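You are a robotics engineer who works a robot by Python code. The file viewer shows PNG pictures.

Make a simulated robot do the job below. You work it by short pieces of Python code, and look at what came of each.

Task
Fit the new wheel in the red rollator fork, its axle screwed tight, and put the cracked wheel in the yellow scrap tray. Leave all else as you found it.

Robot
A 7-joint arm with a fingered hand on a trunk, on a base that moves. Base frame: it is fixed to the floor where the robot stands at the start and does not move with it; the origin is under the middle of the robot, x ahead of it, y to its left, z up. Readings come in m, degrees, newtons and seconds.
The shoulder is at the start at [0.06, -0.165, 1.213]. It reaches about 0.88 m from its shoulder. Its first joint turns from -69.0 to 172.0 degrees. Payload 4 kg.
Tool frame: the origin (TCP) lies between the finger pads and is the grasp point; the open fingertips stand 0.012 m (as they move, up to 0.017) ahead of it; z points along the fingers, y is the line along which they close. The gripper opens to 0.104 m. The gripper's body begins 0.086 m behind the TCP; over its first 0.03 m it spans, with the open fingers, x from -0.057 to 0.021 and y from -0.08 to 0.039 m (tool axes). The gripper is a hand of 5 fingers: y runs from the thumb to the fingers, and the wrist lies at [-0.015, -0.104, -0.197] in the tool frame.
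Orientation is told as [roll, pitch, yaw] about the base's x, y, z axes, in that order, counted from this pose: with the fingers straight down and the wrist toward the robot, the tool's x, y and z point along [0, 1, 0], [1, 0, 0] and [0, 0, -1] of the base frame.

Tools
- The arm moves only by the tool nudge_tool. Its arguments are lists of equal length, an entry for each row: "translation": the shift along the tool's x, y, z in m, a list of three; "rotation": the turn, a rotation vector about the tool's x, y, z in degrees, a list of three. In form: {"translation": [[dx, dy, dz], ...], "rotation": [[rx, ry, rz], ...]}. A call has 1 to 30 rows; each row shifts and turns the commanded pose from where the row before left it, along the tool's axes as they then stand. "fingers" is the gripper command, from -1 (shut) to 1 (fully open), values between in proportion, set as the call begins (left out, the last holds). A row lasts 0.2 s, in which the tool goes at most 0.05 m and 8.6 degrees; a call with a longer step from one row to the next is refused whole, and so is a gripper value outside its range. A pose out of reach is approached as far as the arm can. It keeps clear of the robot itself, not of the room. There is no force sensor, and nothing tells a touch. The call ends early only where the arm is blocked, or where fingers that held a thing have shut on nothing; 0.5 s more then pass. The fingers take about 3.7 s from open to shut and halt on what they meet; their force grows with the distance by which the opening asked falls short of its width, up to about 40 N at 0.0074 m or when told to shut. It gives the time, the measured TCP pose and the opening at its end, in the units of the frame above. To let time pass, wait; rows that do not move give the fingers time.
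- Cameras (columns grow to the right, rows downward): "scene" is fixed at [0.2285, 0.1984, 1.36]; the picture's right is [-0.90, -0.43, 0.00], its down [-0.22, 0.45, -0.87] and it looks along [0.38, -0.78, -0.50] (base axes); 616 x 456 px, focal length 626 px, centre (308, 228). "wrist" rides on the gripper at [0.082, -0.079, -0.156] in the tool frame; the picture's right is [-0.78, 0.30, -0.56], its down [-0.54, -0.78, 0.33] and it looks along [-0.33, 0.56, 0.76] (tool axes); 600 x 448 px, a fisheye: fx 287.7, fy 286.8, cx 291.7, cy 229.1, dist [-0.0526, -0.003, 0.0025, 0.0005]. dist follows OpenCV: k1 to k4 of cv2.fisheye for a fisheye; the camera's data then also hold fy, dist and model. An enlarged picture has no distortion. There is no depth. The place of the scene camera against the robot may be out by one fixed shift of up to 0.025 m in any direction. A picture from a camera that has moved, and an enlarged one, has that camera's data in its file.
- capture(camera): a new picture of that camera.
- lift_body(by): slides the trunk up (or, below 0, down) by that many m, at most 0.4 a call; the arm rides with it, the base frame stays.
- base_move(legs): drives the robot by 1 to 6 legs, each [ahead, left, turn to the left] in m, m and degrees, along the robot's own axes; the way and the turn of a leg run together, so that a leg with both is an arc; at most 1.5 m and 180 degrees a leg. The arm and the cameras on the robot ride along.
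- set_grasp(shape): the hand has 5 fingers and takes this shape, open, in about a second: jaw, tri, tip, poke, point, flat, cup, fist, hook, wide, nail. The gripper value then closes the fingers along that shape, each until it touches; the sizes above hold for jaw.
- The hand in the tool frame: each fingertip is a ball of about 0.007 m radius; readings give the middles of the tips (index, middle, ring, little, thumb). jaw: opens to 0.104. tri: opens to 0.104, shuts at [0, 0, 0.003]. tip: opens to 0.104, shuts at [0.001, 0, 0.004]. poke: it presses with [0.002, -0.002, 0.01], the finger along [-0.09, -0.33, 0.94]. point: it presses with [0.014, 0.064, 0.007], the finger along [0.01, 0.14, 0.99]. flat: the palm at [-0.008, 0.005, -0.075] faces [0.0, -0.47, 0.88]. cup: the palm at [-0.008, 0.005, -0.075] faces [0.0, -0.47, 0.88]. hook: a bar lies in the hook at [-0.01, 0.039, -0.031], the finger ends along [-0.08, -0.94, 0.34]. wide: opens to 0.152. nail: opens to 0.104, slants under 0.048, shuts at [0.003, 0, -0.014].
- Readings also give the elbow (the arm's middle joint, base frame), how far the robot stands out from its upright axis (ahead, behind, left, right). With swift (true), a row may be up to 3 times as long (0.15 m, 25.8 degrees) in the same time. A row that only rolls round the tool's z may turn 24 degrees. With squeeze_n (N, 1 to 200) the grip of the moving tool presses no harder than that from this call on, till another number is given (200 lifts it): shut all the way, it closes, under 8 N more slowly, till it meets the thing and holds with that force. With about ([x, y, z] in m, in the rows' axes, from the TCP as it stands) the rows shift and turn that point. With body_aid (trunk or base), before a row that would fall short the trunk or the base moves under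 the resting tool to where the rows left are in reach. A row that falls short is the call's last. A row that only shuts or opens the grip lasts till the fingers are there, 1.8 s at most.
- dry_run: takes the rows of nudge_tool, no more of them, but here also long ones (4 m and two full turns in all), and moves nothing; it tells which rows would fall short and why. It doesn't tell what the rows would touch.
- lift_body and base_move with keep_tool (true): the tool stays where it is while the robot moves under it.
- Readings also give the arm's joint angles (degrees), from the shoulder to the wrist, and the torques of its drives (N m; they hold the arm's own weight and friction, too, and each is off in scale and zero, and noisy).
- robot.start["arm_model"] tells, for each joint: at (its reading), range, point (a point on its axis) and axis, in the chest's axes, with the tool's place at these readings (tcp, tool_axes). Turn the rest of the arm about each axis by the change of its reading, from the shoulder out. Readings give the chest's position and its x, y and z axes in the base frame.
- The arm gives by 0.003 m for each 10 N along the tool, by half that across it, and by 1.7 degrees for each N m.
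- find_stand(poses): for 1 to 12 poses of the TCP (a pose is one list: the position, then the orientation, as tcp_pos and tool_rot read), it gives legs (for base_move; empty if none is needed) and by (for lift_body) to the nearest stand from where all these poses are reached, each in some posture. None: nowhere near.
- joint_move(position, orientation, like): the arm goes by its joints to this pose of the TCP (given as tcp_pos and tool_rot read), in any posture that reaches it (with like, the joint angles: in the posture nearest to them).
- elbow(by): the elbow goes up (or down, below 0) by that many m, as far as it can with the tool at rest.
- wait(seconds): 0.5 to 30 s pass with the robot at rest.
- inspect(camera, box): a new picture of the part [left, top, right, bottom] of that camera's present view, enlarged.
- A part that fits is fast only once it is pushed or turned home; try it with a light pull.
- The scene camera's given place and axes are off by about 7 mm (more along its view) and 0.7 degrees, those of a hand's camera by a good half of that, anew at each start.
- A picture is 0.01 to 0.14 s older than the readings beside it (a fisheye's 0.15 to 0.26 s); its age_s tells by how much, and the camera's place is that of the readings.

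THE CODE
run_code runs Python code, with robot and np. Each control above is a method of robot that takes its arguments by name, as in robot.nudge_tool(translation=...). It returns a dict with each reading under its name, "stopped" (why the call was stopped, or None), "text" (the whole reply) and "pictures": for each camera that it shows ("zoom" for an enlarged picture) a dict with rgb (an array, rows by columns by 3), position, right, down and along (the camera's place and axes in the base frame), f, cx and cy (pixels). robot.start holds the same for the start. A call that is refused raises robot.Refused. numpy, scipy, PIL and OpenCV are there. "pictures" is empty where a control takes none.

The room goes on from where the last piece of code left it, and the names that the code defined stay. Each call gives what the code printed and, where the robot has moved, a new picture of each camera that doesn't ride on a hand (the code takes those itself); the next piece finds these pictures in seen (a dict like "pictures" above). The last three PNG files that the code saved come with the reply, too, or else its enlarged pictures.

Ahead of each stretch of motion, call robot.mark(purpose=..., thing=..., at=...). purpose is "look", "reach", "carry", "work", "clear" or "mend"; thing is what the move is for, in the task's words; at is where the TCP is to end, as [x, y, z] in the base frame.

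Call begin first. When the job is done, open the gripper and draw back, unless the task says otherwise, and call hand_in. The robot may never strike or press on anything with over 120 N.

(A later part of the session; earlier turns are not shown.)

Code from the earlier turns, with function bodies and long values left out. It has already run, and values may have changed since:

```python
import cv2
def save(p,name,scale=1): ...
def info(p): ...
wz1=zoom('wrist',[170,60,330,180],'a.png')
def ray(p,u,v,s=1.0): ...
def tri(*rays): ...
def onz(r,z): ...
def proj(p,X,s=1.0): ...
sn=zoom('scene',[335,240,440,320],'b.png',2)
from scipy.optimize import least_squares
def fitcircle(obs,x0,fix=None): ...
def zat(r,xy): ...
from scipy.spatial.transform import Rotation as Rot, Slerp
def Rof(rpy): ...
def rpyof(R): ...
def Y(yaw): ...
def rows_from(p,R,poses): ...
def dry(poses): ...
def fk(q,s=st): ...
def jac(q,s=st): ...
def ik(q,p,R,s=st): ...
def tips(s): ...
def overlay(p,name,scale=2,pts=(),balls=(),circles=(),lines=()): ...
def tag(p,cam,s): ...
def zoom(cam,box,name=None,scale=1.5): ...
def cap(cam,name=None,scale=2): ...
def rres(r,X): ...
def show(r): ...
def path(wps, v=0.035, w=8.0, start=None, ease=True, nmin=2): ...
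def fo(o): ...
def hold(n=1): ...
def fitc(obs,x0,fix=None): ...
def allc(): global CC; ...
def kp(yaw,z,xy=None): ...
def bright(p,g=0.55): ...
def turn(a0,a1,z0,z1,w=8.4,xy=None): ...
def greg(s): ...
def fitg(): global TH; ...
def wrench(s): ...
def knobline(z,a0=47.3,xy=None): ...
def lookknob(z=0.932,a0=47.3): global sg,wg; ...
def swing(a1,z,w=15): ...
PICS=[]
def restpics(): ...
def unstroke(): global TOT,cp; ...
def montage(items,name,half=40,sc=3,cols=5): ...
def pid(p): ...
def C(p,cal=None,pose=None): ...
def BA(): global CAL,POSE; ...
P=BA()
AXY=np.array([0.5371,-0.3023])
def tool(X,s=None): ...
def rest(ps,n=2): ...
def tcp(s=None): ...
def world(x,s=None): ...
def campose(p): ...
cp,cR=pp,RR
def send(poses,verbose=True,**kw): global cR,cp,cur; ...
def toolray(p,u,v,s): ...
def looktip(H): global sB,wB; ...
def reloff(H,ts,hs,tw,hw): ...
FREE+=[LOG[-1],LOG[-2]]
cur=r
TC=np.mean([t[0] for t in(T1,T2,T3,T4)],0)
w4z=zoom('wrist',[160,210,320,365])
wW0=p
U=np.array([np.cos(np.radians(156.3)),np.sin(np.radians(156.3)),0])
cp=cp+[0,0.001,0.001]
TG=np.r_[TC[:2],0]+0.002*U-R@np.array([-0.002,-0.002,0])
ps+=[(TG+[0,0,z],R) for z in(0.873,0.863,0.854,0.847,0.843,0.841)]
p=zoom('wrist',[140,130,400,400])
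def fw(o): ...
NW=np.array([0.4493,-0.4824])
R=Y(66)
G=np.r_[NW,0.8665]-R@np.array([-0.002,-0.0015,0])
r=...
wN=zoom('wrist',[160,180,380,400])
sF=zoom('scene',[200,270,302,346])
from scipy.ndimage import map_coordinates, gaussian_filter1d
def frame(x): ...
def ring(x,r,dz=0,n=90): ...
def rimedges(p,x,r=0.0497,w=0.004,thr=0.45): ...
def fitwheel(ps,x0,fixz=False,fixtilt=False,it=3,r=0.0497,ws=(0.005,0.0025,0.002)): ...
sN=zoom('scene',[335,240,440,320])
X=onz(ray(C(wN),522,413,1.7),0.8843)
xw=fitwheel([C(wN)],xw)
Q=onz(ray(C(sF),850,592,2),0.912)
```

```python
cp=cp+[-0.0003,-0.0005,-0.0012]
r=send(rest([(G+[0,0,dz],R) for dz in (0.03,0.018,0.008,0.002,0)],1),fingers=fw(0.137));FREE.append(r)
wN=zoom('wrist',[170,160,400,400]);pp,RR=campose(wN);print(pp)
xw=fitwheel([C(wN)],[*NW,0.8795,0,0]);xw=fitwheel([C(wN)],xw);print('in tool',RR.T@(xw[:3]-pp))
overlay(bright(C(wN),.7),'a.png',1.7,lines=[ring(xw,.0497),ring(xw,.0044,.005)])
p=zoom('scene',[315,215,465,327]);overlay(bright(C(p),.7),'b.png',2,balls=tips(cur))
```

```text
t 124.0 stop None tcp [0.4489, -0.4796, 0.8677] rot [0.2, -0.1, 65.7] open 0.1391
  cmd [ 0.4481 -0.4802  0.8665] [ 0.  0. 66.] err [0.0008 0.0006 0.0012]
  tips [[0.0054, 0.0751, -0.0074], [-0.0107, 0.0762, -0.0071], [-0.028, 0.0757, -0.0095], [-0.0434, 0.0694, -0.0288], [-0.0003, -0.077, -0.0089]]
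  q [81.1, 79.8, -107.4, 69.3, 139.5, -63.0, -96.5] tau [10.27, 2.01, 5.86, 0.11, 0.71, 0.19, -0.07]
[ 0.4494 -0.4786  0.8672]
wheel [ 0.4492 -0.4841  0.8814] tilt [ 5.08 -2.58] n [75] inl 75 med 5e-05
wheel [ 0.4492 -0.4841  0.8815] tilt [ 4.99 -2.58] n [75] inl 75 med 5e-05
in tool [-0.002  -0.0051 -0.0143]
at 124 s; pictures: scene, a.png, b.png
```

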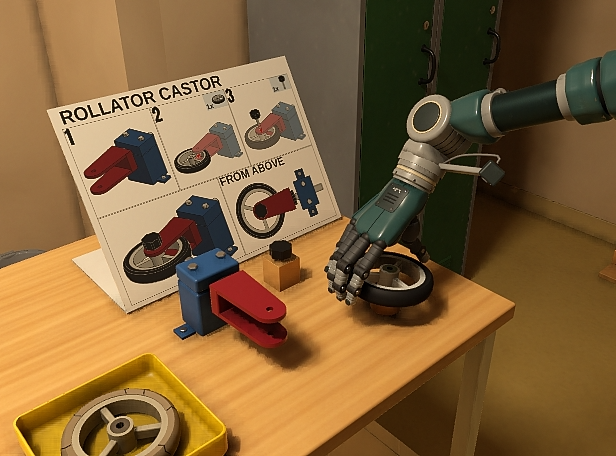

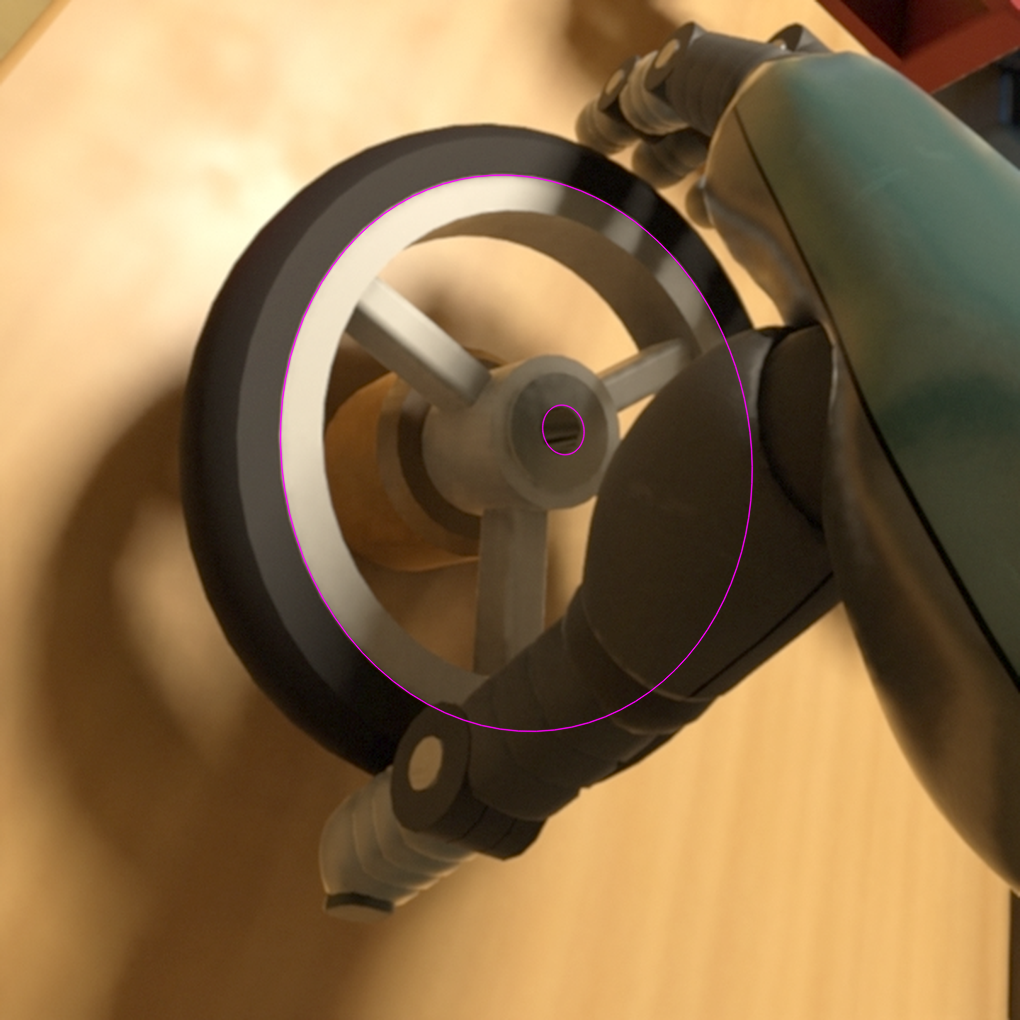

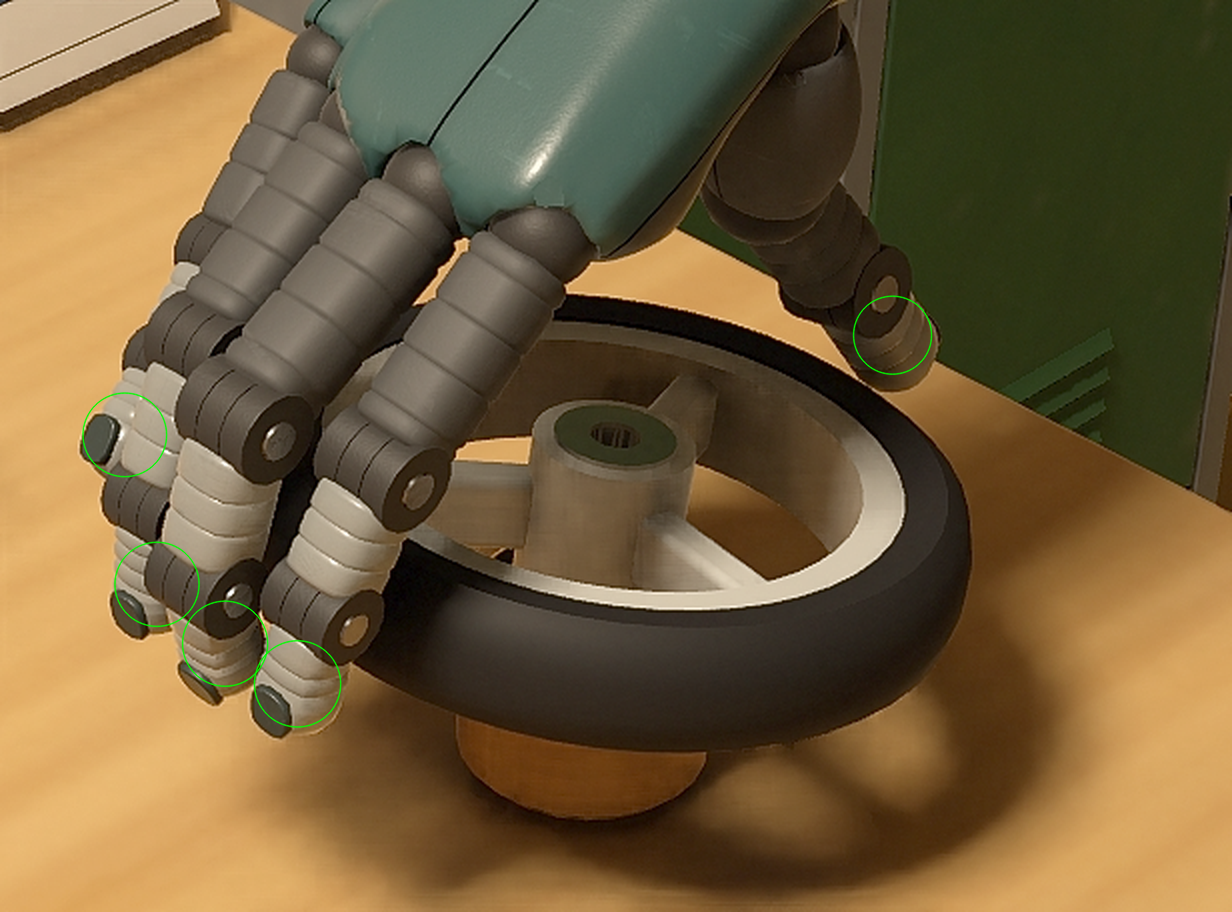

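```python
G2=cp+cR@np.array([0,-0.004,-0.0015])
robot.mark(purpose='reach',thing='new wheel',at=G2.tolist())
r=send(rest([((cp+G2)/2,cR),(G2,cR)],1))
def wheeltool(x0=None,name='a.png'):
    global wN,xw
    wN=zoom('wrist',[170,160,400,400]);pp,RR=campose(wN)
    if x0 is None: x0=np.r_[pp+RR@WT,0,0]
    xw=fitwheel([C(wN)],x0,ws=(0.006,0.004,0.0025,0.002));n=frame(xw)[1][:,2]
    c=RR.T@(xw[:3]-pp);nt=RR.T@n;print('pose',pp,rpyof(RR),'in tool',c,'normal',nt)
    overlay(bright(C(wN),.7),name,1.7,lines=[ring(xw,.0497),ring(xw,.0044,.005)]);return c,nt
WT=np.array([-0.002,0.001,-0.011])
WT,NT=wheeltool()
if np.degrees(np.hypot(*xw[3:]))<2.5:
    r=send(hold(1),fingers=fw(0.110),squeeze_n=15);wrench(r)
    WT,NT=wheeltool()
p=zoom('scene',[315,215,465,327]);overlay(bright(C(p),.7),'b.png',2,balls=tips(cur))
```

```text
t 125.0 stop None tcp [0.4477, -0.4853, 0.869] rot [0.1, -0.2, 65.7] open 0.139
  cmd [ 0.4465 -0.4839  0.868 ] [ 0.  0. 66.] err [ 0.0012 -0.0014  0.001 ]
  tips [[0.0054, 0.0751, -0.0074], [-0.0107, 0.0762, -0.0071], [-0.0281, 0.0761, -0.0114], [-0.0442, 0.0697, -0.0288], [-0.0003, -0.077, -0.0089]]
  q [81.0, 80.0, -107.1, 68.5, 139.6, -63.9, -97.1] tau [10.75, 2.47, 5.88, -0.07, 0.63, 0.21, -0.05]
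wheel [ 0.4477 -0.4831  0.8802] tilt [-0.29  0.09] n [79] inl 80 med 5e-05
pose [ 0.4461 -0.4847  0.8684] [-0.0057 -0.2599 65.8196] in tool [-0.0008  0.0021 -0.0118] normal [ 0.0006  0.0097 -1.    ]
t 126.3 stop None tcp [0.4477, -0.4836, 0.8707] rot [0.1, -0.3, 65.8] open 0.1181
  cmd [ 0.4465 -0.4839  0.868 ] [ 0.  0. 66.] err [0.0012 0.0003 0.0027]
  tips [[0.0056, 0.0677, -0.0025], [-0.0122, 0.0669, 0.0009], [-0.028, 0.0623, -0.0016], [-0.0432, 0.0564, -0.0195], [0.0001, -0.0672, -0.0036]]
  q [81.0, 80.0, -107.0, 68.5, 139.8, -63.9, -97.2] tau [9.83, 3.82, 4.69, -1.19, 0.02, -0.02, -0.08]
dtau [-0.92  1.43 -1.47 -0.85 -0.66 -0.13 -0.  ] F on world [-1.8 -2.3 -1.8] tool [ 0.7 -2.8  1.8] M [0.05 0.05 0.02] sd [1.79 1.21 1.12 0.34 0.34 0.22]
wheel [ 0.4478 -0.4837  0.8809] tilt [-1.29  0.51] n [75] inl 78 med 5e-05
pose [ 0.4469 -0.4841  0.8688] [ 0.0425 -0.3151 65.6688] in tool [-0.0007  0.0008 -0.0121] normal [ 0.002   0.0296 -0.9996]
at 126 s; pictures: scene, a.png, b.png
```

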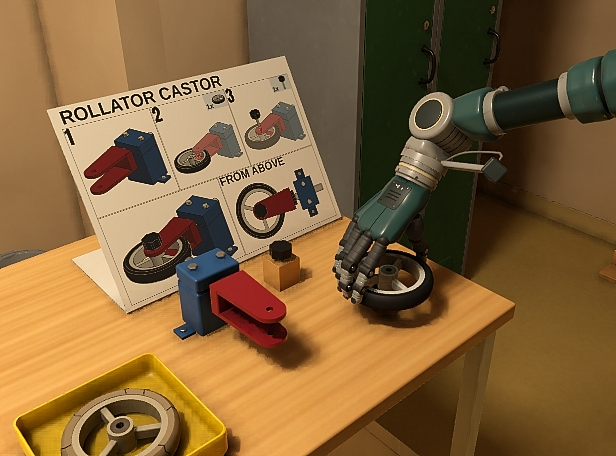

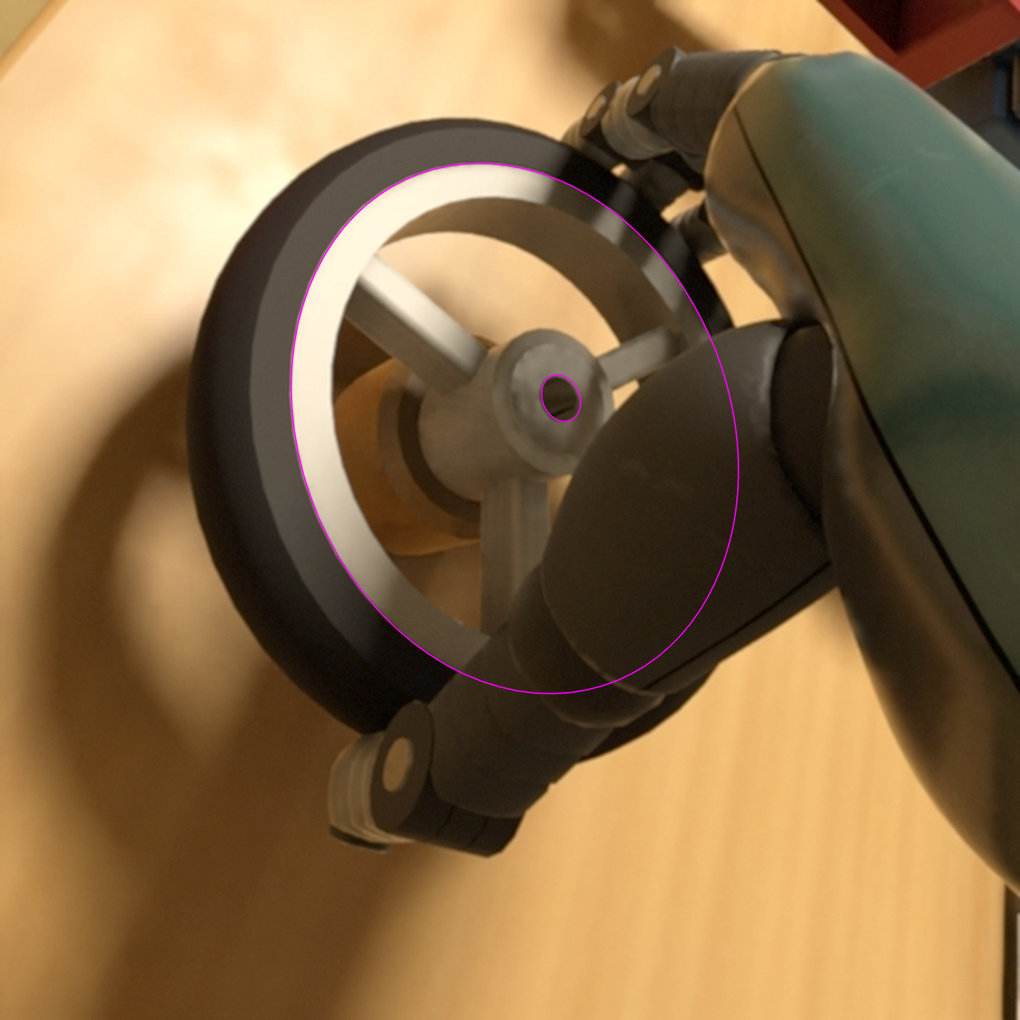

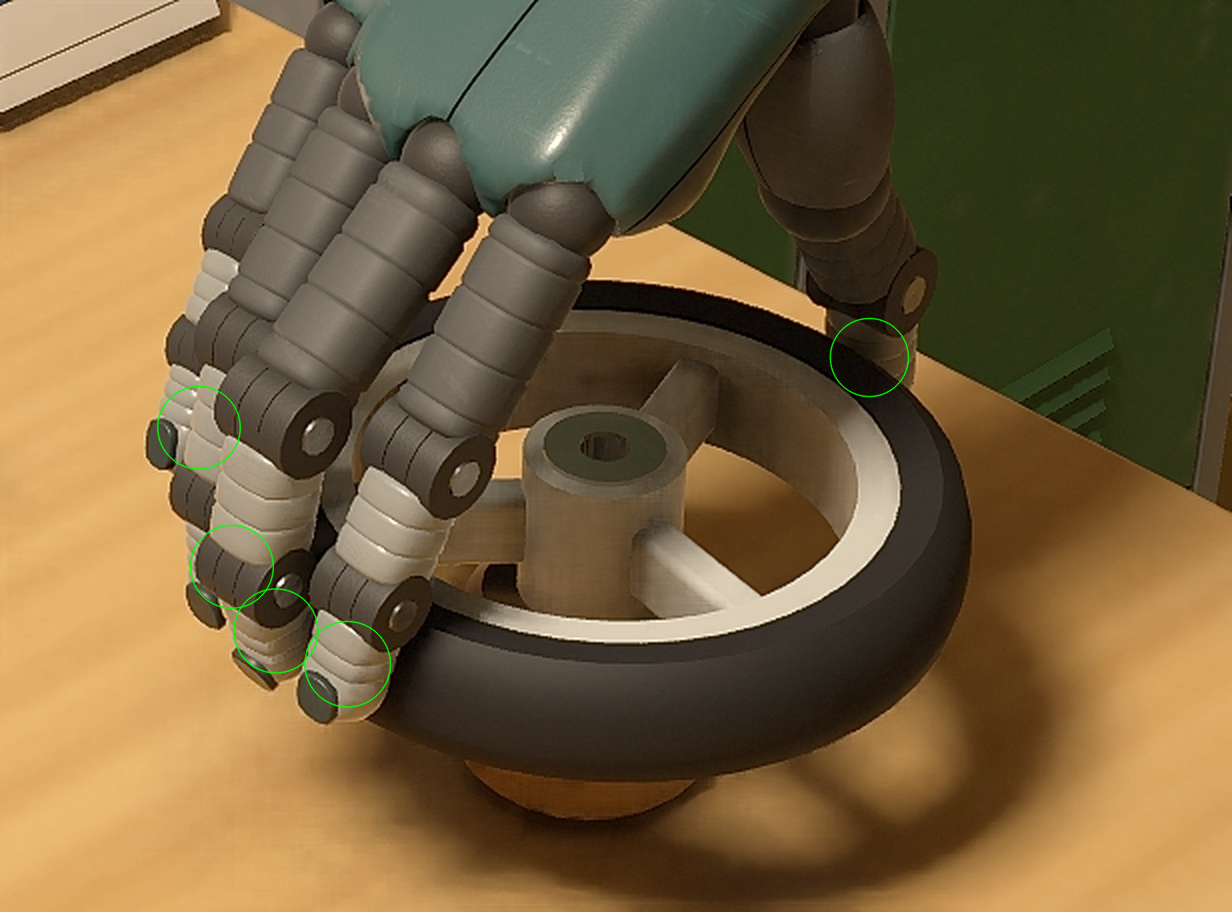

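```python
cp=cp+[0.0006,-0.0005,0.0008]
def level(nt,yaw=66):
    R=Y(yaw);n=R@nt;a=np.cross(n,[0,0,1.]);return Rot.from_rotvec(a).as_matrix()@R
ZR=0.9008
RL=level(NT);PRE=np.r_[AXY,ZR]+0.095*U-RL@(WT+[0,0,0.001])
robot.mark(purpose='carry',thing='new wheel (into the fork)',at=(PRE-0.095*U).tolist())
c0=cp.copy()
ps=[(c0+[0,0,dz],cR) for dz in(0.003,0.01,0.018)]
ps+=path([([0.44,-0.468,0.896],cR),([0.422,-0.40,0.896],RL),([0.418,-0.32,0.893],RL),([0.43,-0.272,PRE[2]],RL),(PRE,RL)],v=0.026,start=ps[-1])
r=send(rest(ps,2));wrench(r)
WT,NT=wheeltool()
sW=zoom('scene',[245,305,395,417]);xs=fitwheel([C(sW)],xw);overlay(bright(C(sW),.7),'b.png',2,lines=[ring(xs,.0497),ring(xs,.0044,.005)])
```

```text
t 129.7 stop None tcp [0.4494, -0.2625, 0.889] rot [-0.1, -2.1, 65.7] open 0.1175
  cmd [ 0.4493 -0.2643  0.8897] [ 0.1 -1.7 66. ] err [ 0.0001  0.0018 -0.0007]
  tips [[0.0056, 0.0677, -0.0025], [-0.0112, 0.0672, 0.0003], [-0.028, 0.0623, -0.0016], [-0.0426, 0.0565, -0.0193], [0.0007, -0.0661, -0.0016]]
  q [87.6, 78.2, -110.7, 106.1, 117.5, -40.4, -57.7] tau [11.29, 0.76, 7.32, 1.75, 0.68, 0.79, -0.12]
dtau [ 0.24  0.56  0.54  0.4   0.22  0.18 -0.04] F on world [-2.2 -0.5  1.7] tool [ 1.8 -1.3 -1.8] M [ 0.31 -0.54 -0.15] sd [1.57 0.84 0.97 0.23 0.29 0.19]
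wheel [ 0.4496 -0.2614  0.8997] tilt [-0.71 -0.49] n [75] inl 76 med 5e-05
pose [ 0.4492 -0.2618  0.8887] [-0.0711 -2.0371 65.6782] in tool [-0.0001  0.001  -0.011 ] normal [ 0.0117  0.0433 -0.999 ]
wheel [ 0.4516 -0.2653  0.8941] tilt [-0.34 -0.45] n [102] inl 80 med 0.0001
at 130 s; pictures: scene, a.png, b.png
```

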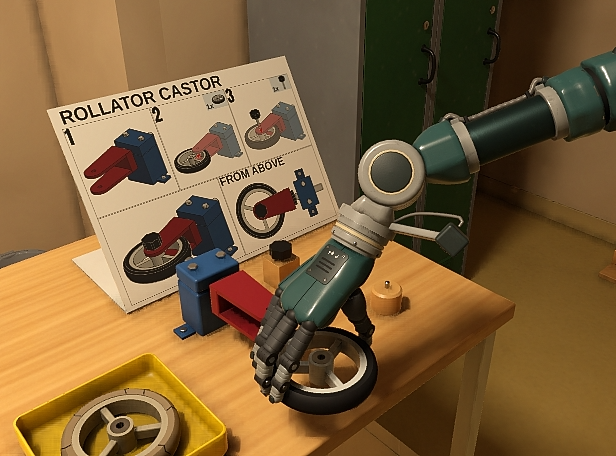

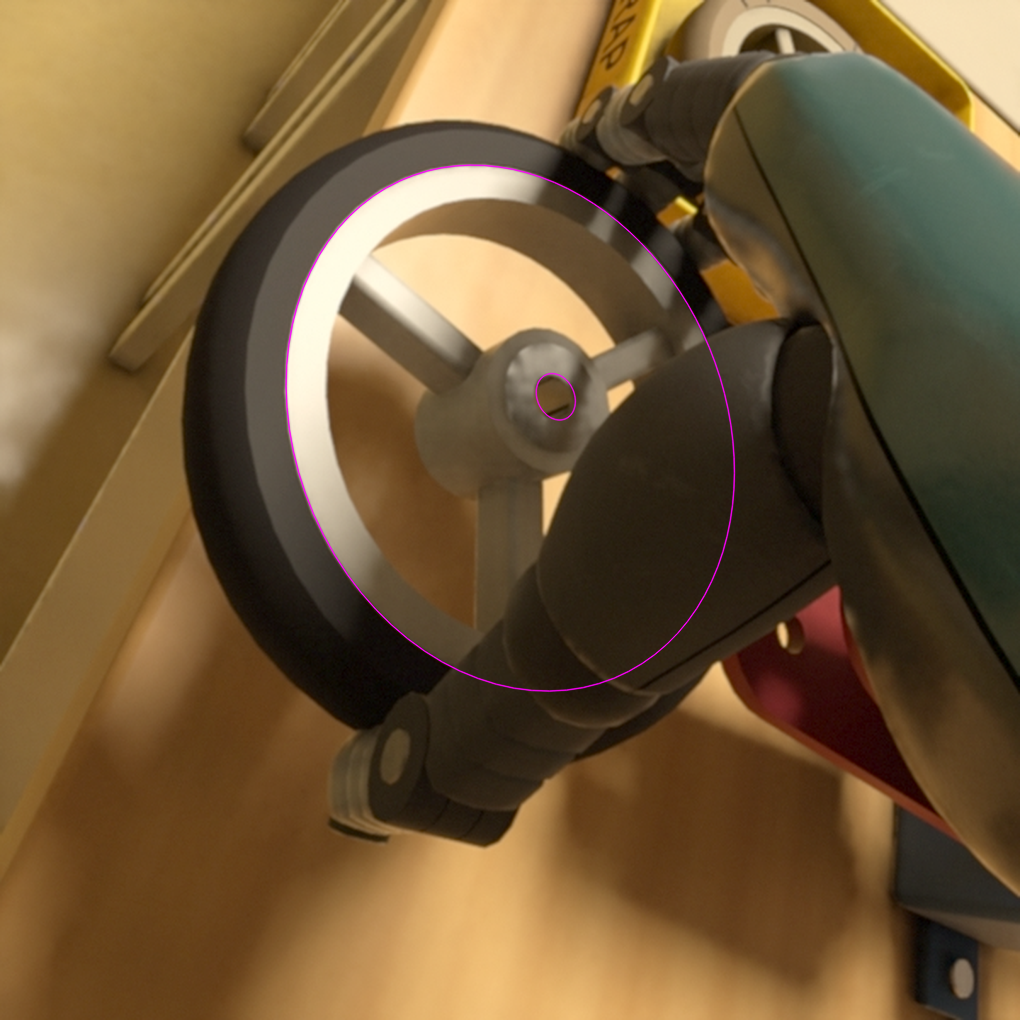

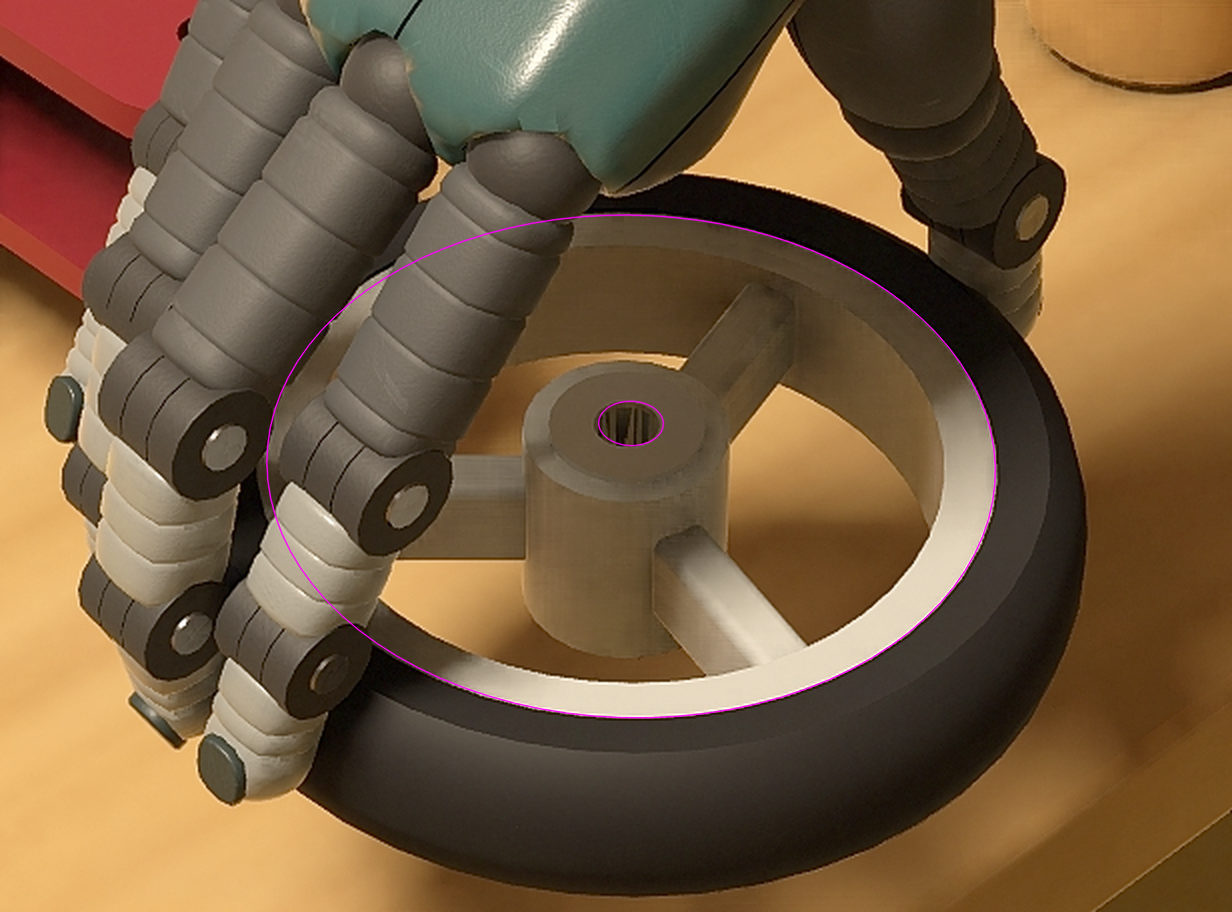

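```python
xj=fitwheel([C(sW),C(wN)],xw)
def correct(xj,target,tilt=None):
    t=np.array(xj[3:5]) if tilt is None else np.radians(tilt)
    E=Rot.from_rotvec([-t[0],-t[1],0]).as_matrix();Rn=E@cR
    return cp+(target-xj[:3])+cR@WT-Rn@WT,Rn
q,Rn=correct(xj,np.r_[AXY,0.9008]+0.039*U,tilt=(-0.65,-0.55))
print(q,rpyof(Rn))
r=send(rest(path([(q+0.045*U,Rn),(q,Rn)],v=0.012),2));wrench(r)
WT,NT=wheeltool()
def forklines():
    out=[]
    for z in(0.912,0.8747):
        a=np.radians(np.linspace(66.3,246.3,30));out.append(np.c_[AXY[0]+0.02*np.cos(a),AXY[1]+0.02*np.sin(a),z+0*a])
    out.append(ring(np.r_[AXY,0.912,0,0],0.0044))
    return out
def lookwheel(box):
    global sW,xj
    sW=zoom('scene',box);xs=fitwheel([C(sW)],xw);xj=fitwheel([C(sW),C(wN)],xw)
    overlay(bright(C(sW),.6),'b.png',2,lines=[ring(xj,.0497),ring(xj,.0104,.005)]+forklines())
    overlay(bright(C(wN),.6),'a.png',1.7,lines=[ring(xj,.0497),ring(xj,.0104,.005)]+forklines())
lookwheel([225,285,355,385])
```

```text
wheel [ 0.4501 -0.2609  0.8984] tilt [ 0.09 -0.54] n [100, 77] inl 156 med 8e-05
[ 0.5005 -0.2899  0.8921] [ 0.8798 -2.0671 65.9731]
t 131.4 stop None tcp [0.501, -0.2902, 0.8931] rot [0.7, -2.1, 65.7] open 0.1175
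  cmd [ 0.5005 -0.2899  0.8921] [ 0.9 -2.1 66. ] err [ 0.0005 -0.0003  0.001 ]
  tips [[0.0056, 0.0677, -0.0025], [-0.0112, 0.0672, 0.0003], [-0.0276, 0.0618, -0.0004], [-0.0426, 0.0565, -0.0193], [-0.001, -0.0666, -0.0021]]
  q [85.7, 72.3, -106.6, 92.6, 125.6, -46.7, -65.7] tau [13.89, 0.32, 7.56, 1.26, 0.63, 0.67, -0.03]
dtau [ 0.8  -0.33  0.46  0.46  0.08  0.17  0.05] F on world [-0.8  1.5  1.4] tool [ 1.4  1.1 -1.3] M [-0.36 -0.23 -0.25] sd [1.67 0.72 0.9  0.22 0.31 0.2 ]
wheel [ 0.5002 -0.2901  0.9032] tilt [0.3 0.6] n [75] inl 78 med 5e-05
pose [ 0.4995 -0.2903  0.8929] [ 0.7268 -2.072  65.7069] in tool [-0.0005  0.0009 -0.0103] normal [ 0.0009  0.0357 -0.9994]
wheel [ 0.4997 -0.2866  0.9052] tilt [1.12 0.57] n [98] inl 89 med 6e-05
wheel [ 0.5009 -0.2898  0.9023] tilt [0.86 0.63] n [96, 76] inl 133 med 0.00014
at 131 s; pictures: scene, b.png, a.png
```

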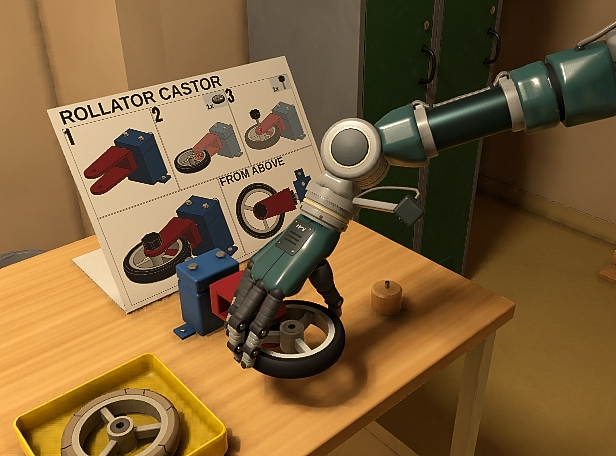

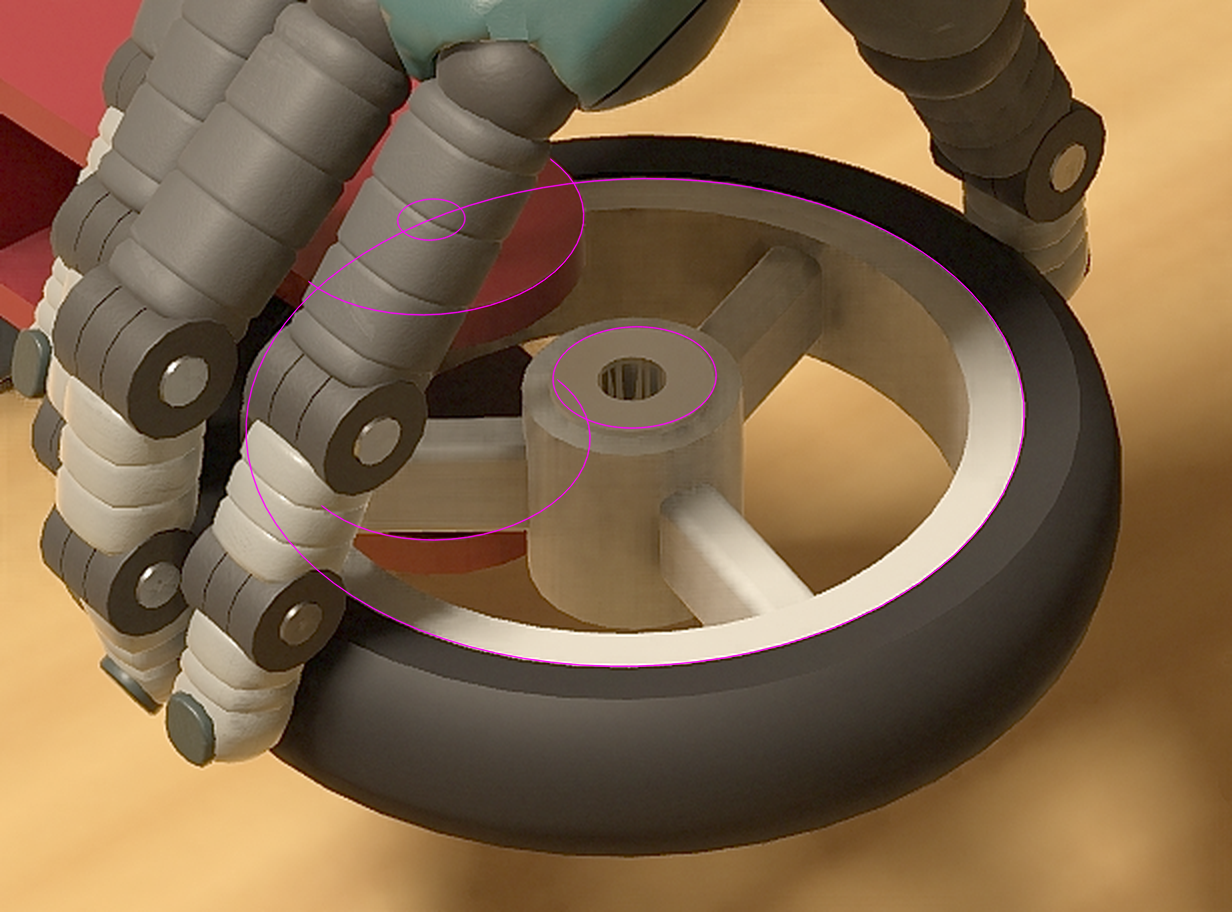

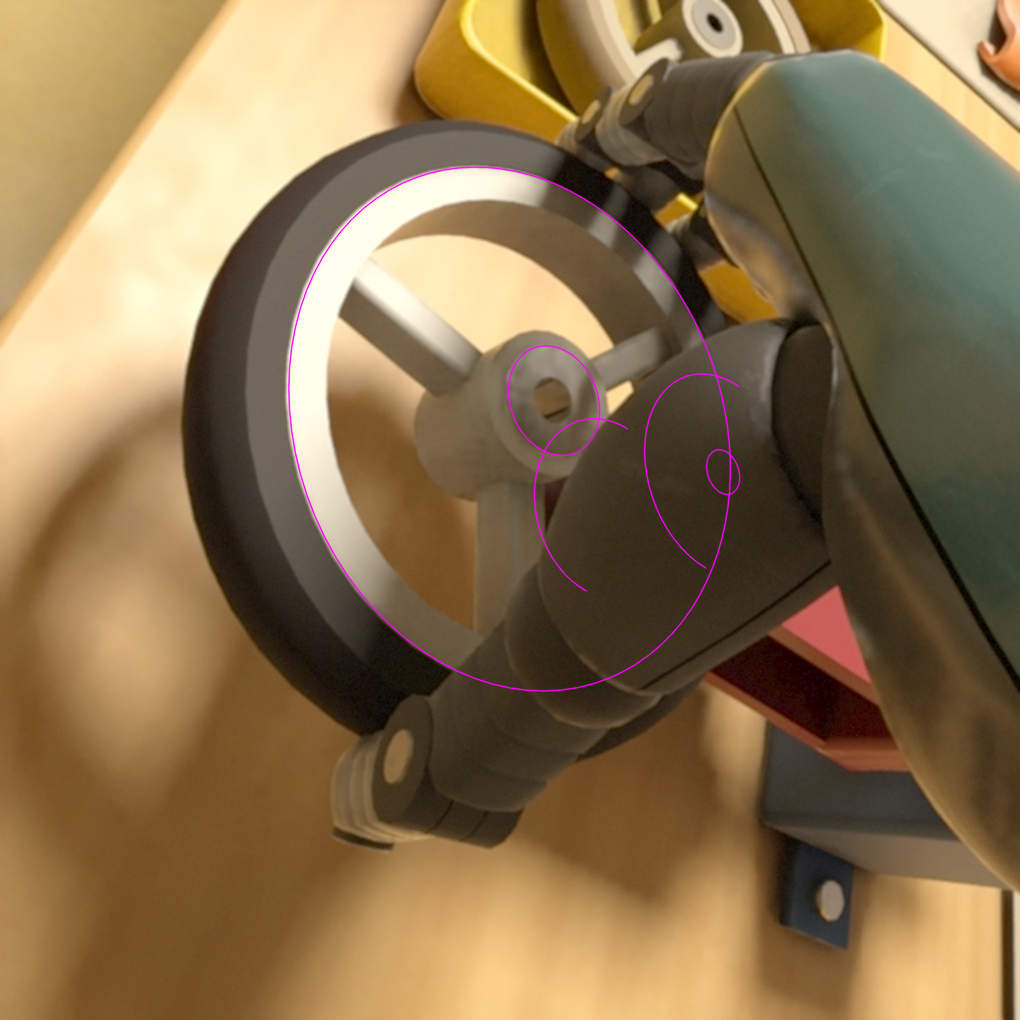

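```python
w5=cap('wrist');overlay(bright(C(w5),.8),'a.png',2,pts=[P[k] for k in P if 'crack' not in k]);wN5=wN;sW5=sW
w5b=zoom('wrist',[320,330,440,448]);overlay(bright(C(w5b),.7),'b.png',1.5,pts=[P[k] for k in P if 'blk' in k])
overlay(bright(C(w4z),.7),'c.png',1.5,pts=[P[k] for k in P if 'crack' in k]+[np.r_[AXY,.912]])
```

```text
at 131 s; pictures: a.png, b.png, c.png
```

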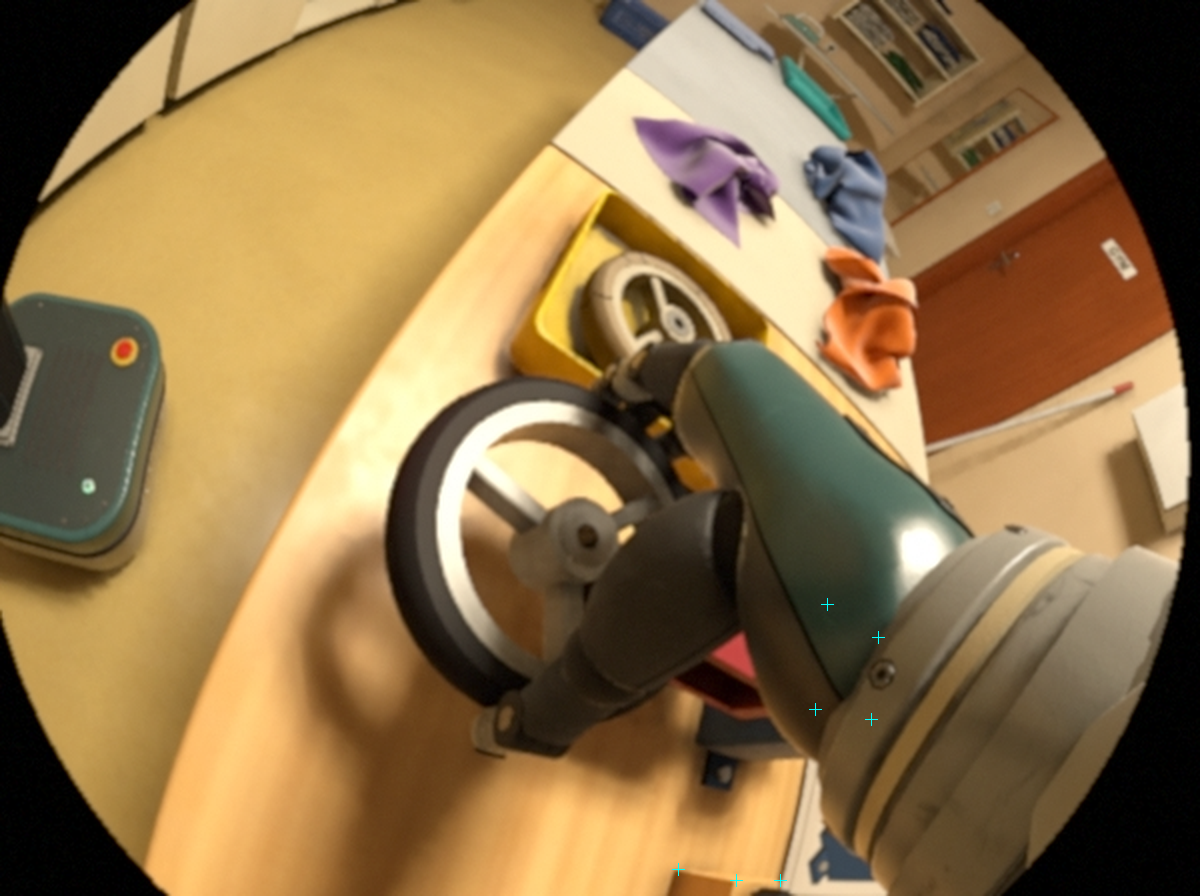

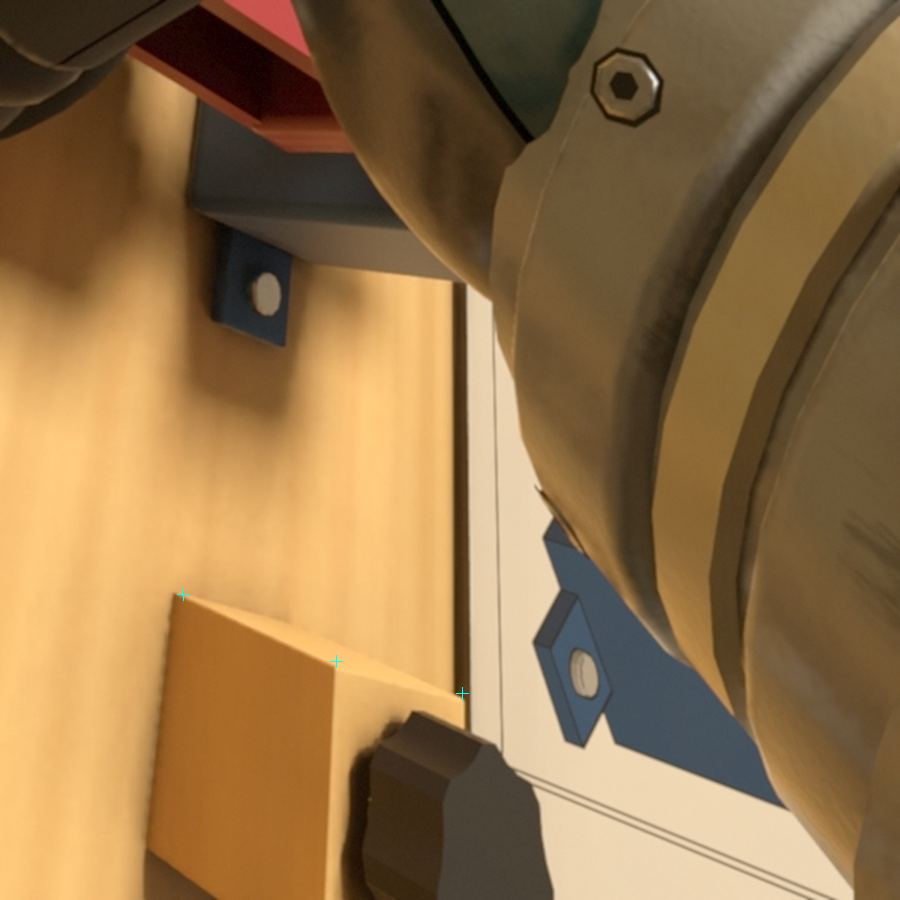

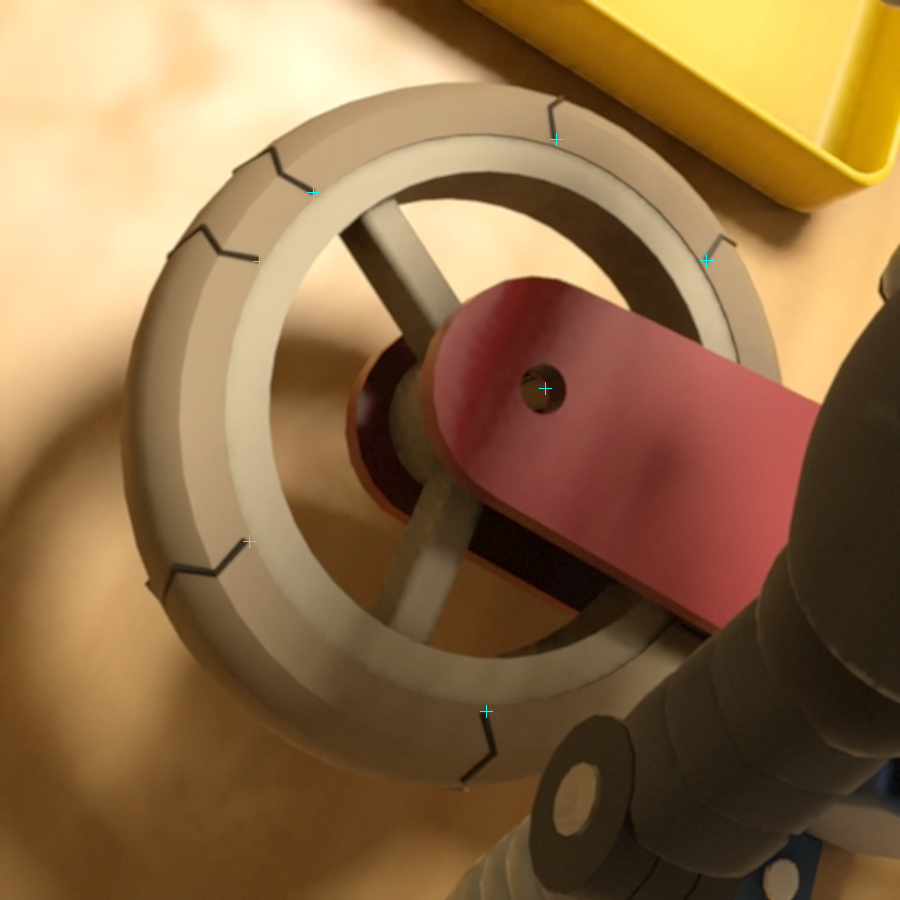

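```python
FB,e=tri(ray(C(wz1),624,620,1.5),ray(C(w4z),782,881,1.5),ray(C(PICS[0]['full']),384,849,2),ray(C(wW0),731,864,1.7));print(FB,e)
def hubsolve(land,bs,bw):
    def f(y):
        d=y[:3];X=y[3:6];E=Rot.from_rotvec(y[6:]).as_matrix();res=list(d/0.001)+list(y[6:]/0.0015)
        for (o,v),Q in land: res+=list(np.cross(Q-o-d,E@v)/0.0003)
        res+=list(np.cross(X-bw[0]-d,E@bw[1])/0.0001)+list(rres(bs,X)/0.0001)
        return res
    s=least_squares(f,np.r_[0,0,0,xj[:3],0,0,0],x_scale=1e-3);print('cam shift',s.x[:3],'bore top',s.x[3:6],s.cost,np.sqrt(np.diag(np.linalg.inv(s.jac.T@s.jac)))[3:6]);return s.x[3:6]
B=hubsolve([(ray(C(w5b),267,293,1.5),FB),(ray(C(w5b),335,666,1.5),P['blk_nearL']),(ray(C(w5b),465,701,1.5),P['blk_farL'])],ray(C(sW),632,379,2),ray(C(wN),553,399,1.7))
print('hub body top/bottom',zat(ray(C(sW),633,449,2),B[:2]+0.0138*np.array([-0.49,0.87])),zat(ray(C(sW),636,628,2),B[:2]+0.0138*np.array([-0.49,0.87])))
print('old rim in wW0',fitwheel([C(wW0)],[*AXY,.9003,0,0],ws=(0.002,0.0015)) if False else tri(ray(C(wW0),584,411,1.7),ray(C(sF),841,468,2)))
```

```text
[ 0.6416 -0.3984  0.8267] [0.0007, 0.0003, 0.0003, 0.0005]
cam shift [ 0.0007  0.0005 -0.0002] bore top [ 0.501  -0.2894  0.9072] 1.9452391004544014 [0.0002 0.0004 0.0004]
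hub body top/bottom [ 0.4947 -0.2771  0.9072] [ 0.4948 -0.2771  0.8779]
old rim in wW0 (array([ 0.5374, -0.3033,  0.911 ]), [0.0002, 0.0002])
at 131 s; pictures: none, as the robot has not moved
```

```python
xj[:3]=B-[0,0,0.0048]
q,Rn=correct(xj,np.r_[AXY,0.9005]+0.035*U,tilt=(0.45,0.5))
r=send(rest([((cp+q)/2,Rn),(q,Rn)],2));wrench(r)
def track(pa,uv,s,pb,X,h=22,sr=14):
    # find in pb the patch that lies at uv in pa
    u,v=(np.array(uv)+0.5)/s-0.5;g=lambda p:cv2.GaussianBlur(cv2.cvtColor(p['rgb'],cv2.COLOR_RGB2GRAY).astype(np.float32),(0,0),0.8)
    u2,v2=proj(C(pb),X)[0]
    A=cv2.getRectSubPix(g(pa),(2*h+1,2*h+1),(float(u),float(v)));Bm=cv2.getRectSubPix(g(pb),(2*(h+sr)+1,)*2,(float(u2),float(v2)))
    m=cv2.matchTemplate(Bm,A,cv2.TM_CCOEFF_NORMED);m2=cv2.resize(m,None,fx=9,fy=9,interpolation=cv2.INTER_CUBIC)
    _,mx,_,(a,b)=cv2.minMaxLoc(m2);print('match',round(mx,2),end=' ')
    return ray(C(pb),u2+(a-4)/9-sr,v2+(b-4)/9-sr)
def measurehub():
    global WT,NT,B
    WT,NT=wheeltool();lookwheel([225,285,355,385]);xs=fitwheel([C(sW)],xj)
    wb=zoom('wrist',[320,330,440,448])
    land=[(track(w5b,uv,1.5,wb,X),X) for uv,X in (((267,293),FB),((335,666),P['blk_nearL']))]
    top=lambda x:x[:3]+frame(x)[1][:,2]*0.005
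    rr=lambda p,X:(p['position'],(X-p['position'])/np.linalg.norm(X-p['position']))
    B=hubsolve(land,rr(C(sW),top(xs)),rr(C(wN),top(xw)))
    print('along',(B[:2]-AXY)@U[:2],'across',(B[:2]-AXY)@[U[1],-U[0]],'z',B[2])
measurehub()
```

```text
t 132.3 stop None tcp [0.5048, -0.2878, 0.8907] rot [0.1, -2.2, 65.7] open 0.1175
  cmd [ 0.5046 -0.2888  0.8902] [ 0.2 -1.9 66. ] err [0.0002 0.001  0.0005]
  tips [[0.0056, 0.0677, -0.0025], [-0.0112, 0.0672, 0.0003], [-0.0286, 0.0614, -0.0012], [-0.0426, 0.0565, -0.0193], [0.0005, -0.0682, -0.0024]]
  q [85.4, 71.7, -106.4, 92.2, 125.4, -45.9, -65.8] tau [14.23, 1.22, 7.7, 1.21, 0.7, 0.64, -0.07]
dtau [0.99 0.51 0.59 0.41 0.16 0.13 0.01] F on world [-2.7  0.3  2.5] tool [ 2.6 -0.7 -2.5] M [-0.11 -0.56 -0.32] sd [1.67 0.72 0.91 0.22 0.31 0.2 ]
wheel [ 0.5048 -0.2867  0.9012] tilt [ 0.21 -0.04] n [75] inl 78 med 4e-05
pose [ 0.5043 -0.287   0.8909] [ 0.0761 -2.2127 65.8132] in tool [-0.0004  0.0009 -0.0102] normal [ 0.0005  0.0349 -0.9994]
wheel [ 0.5044 -0.2844  0.9032] tilt [1.   0.06] n [95] inl 83 med 5e-05
wheel [ 0.5053 -0.2868  0.9009] tilt [0.78 0.34] n [94, 76] inl 123 med 0.00013
wheel [ 0.5043 -0.2843  0.9033] tilt [1.01 0.06] n [95] inl 83 med 6e-05
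match 1.0 match 1.0 cam shift [ 0.0003 -0.0011  0.0005] bore top [ 0.506  -0.2875  0.9053] 1.4365484221747875 [0.0002 0.0004 0.0004]
along 0.03440013002006085 across 0.0010282145801235323 z 0.9053431630474936
at 132 s; pictures: scene, b.png, a.png
```

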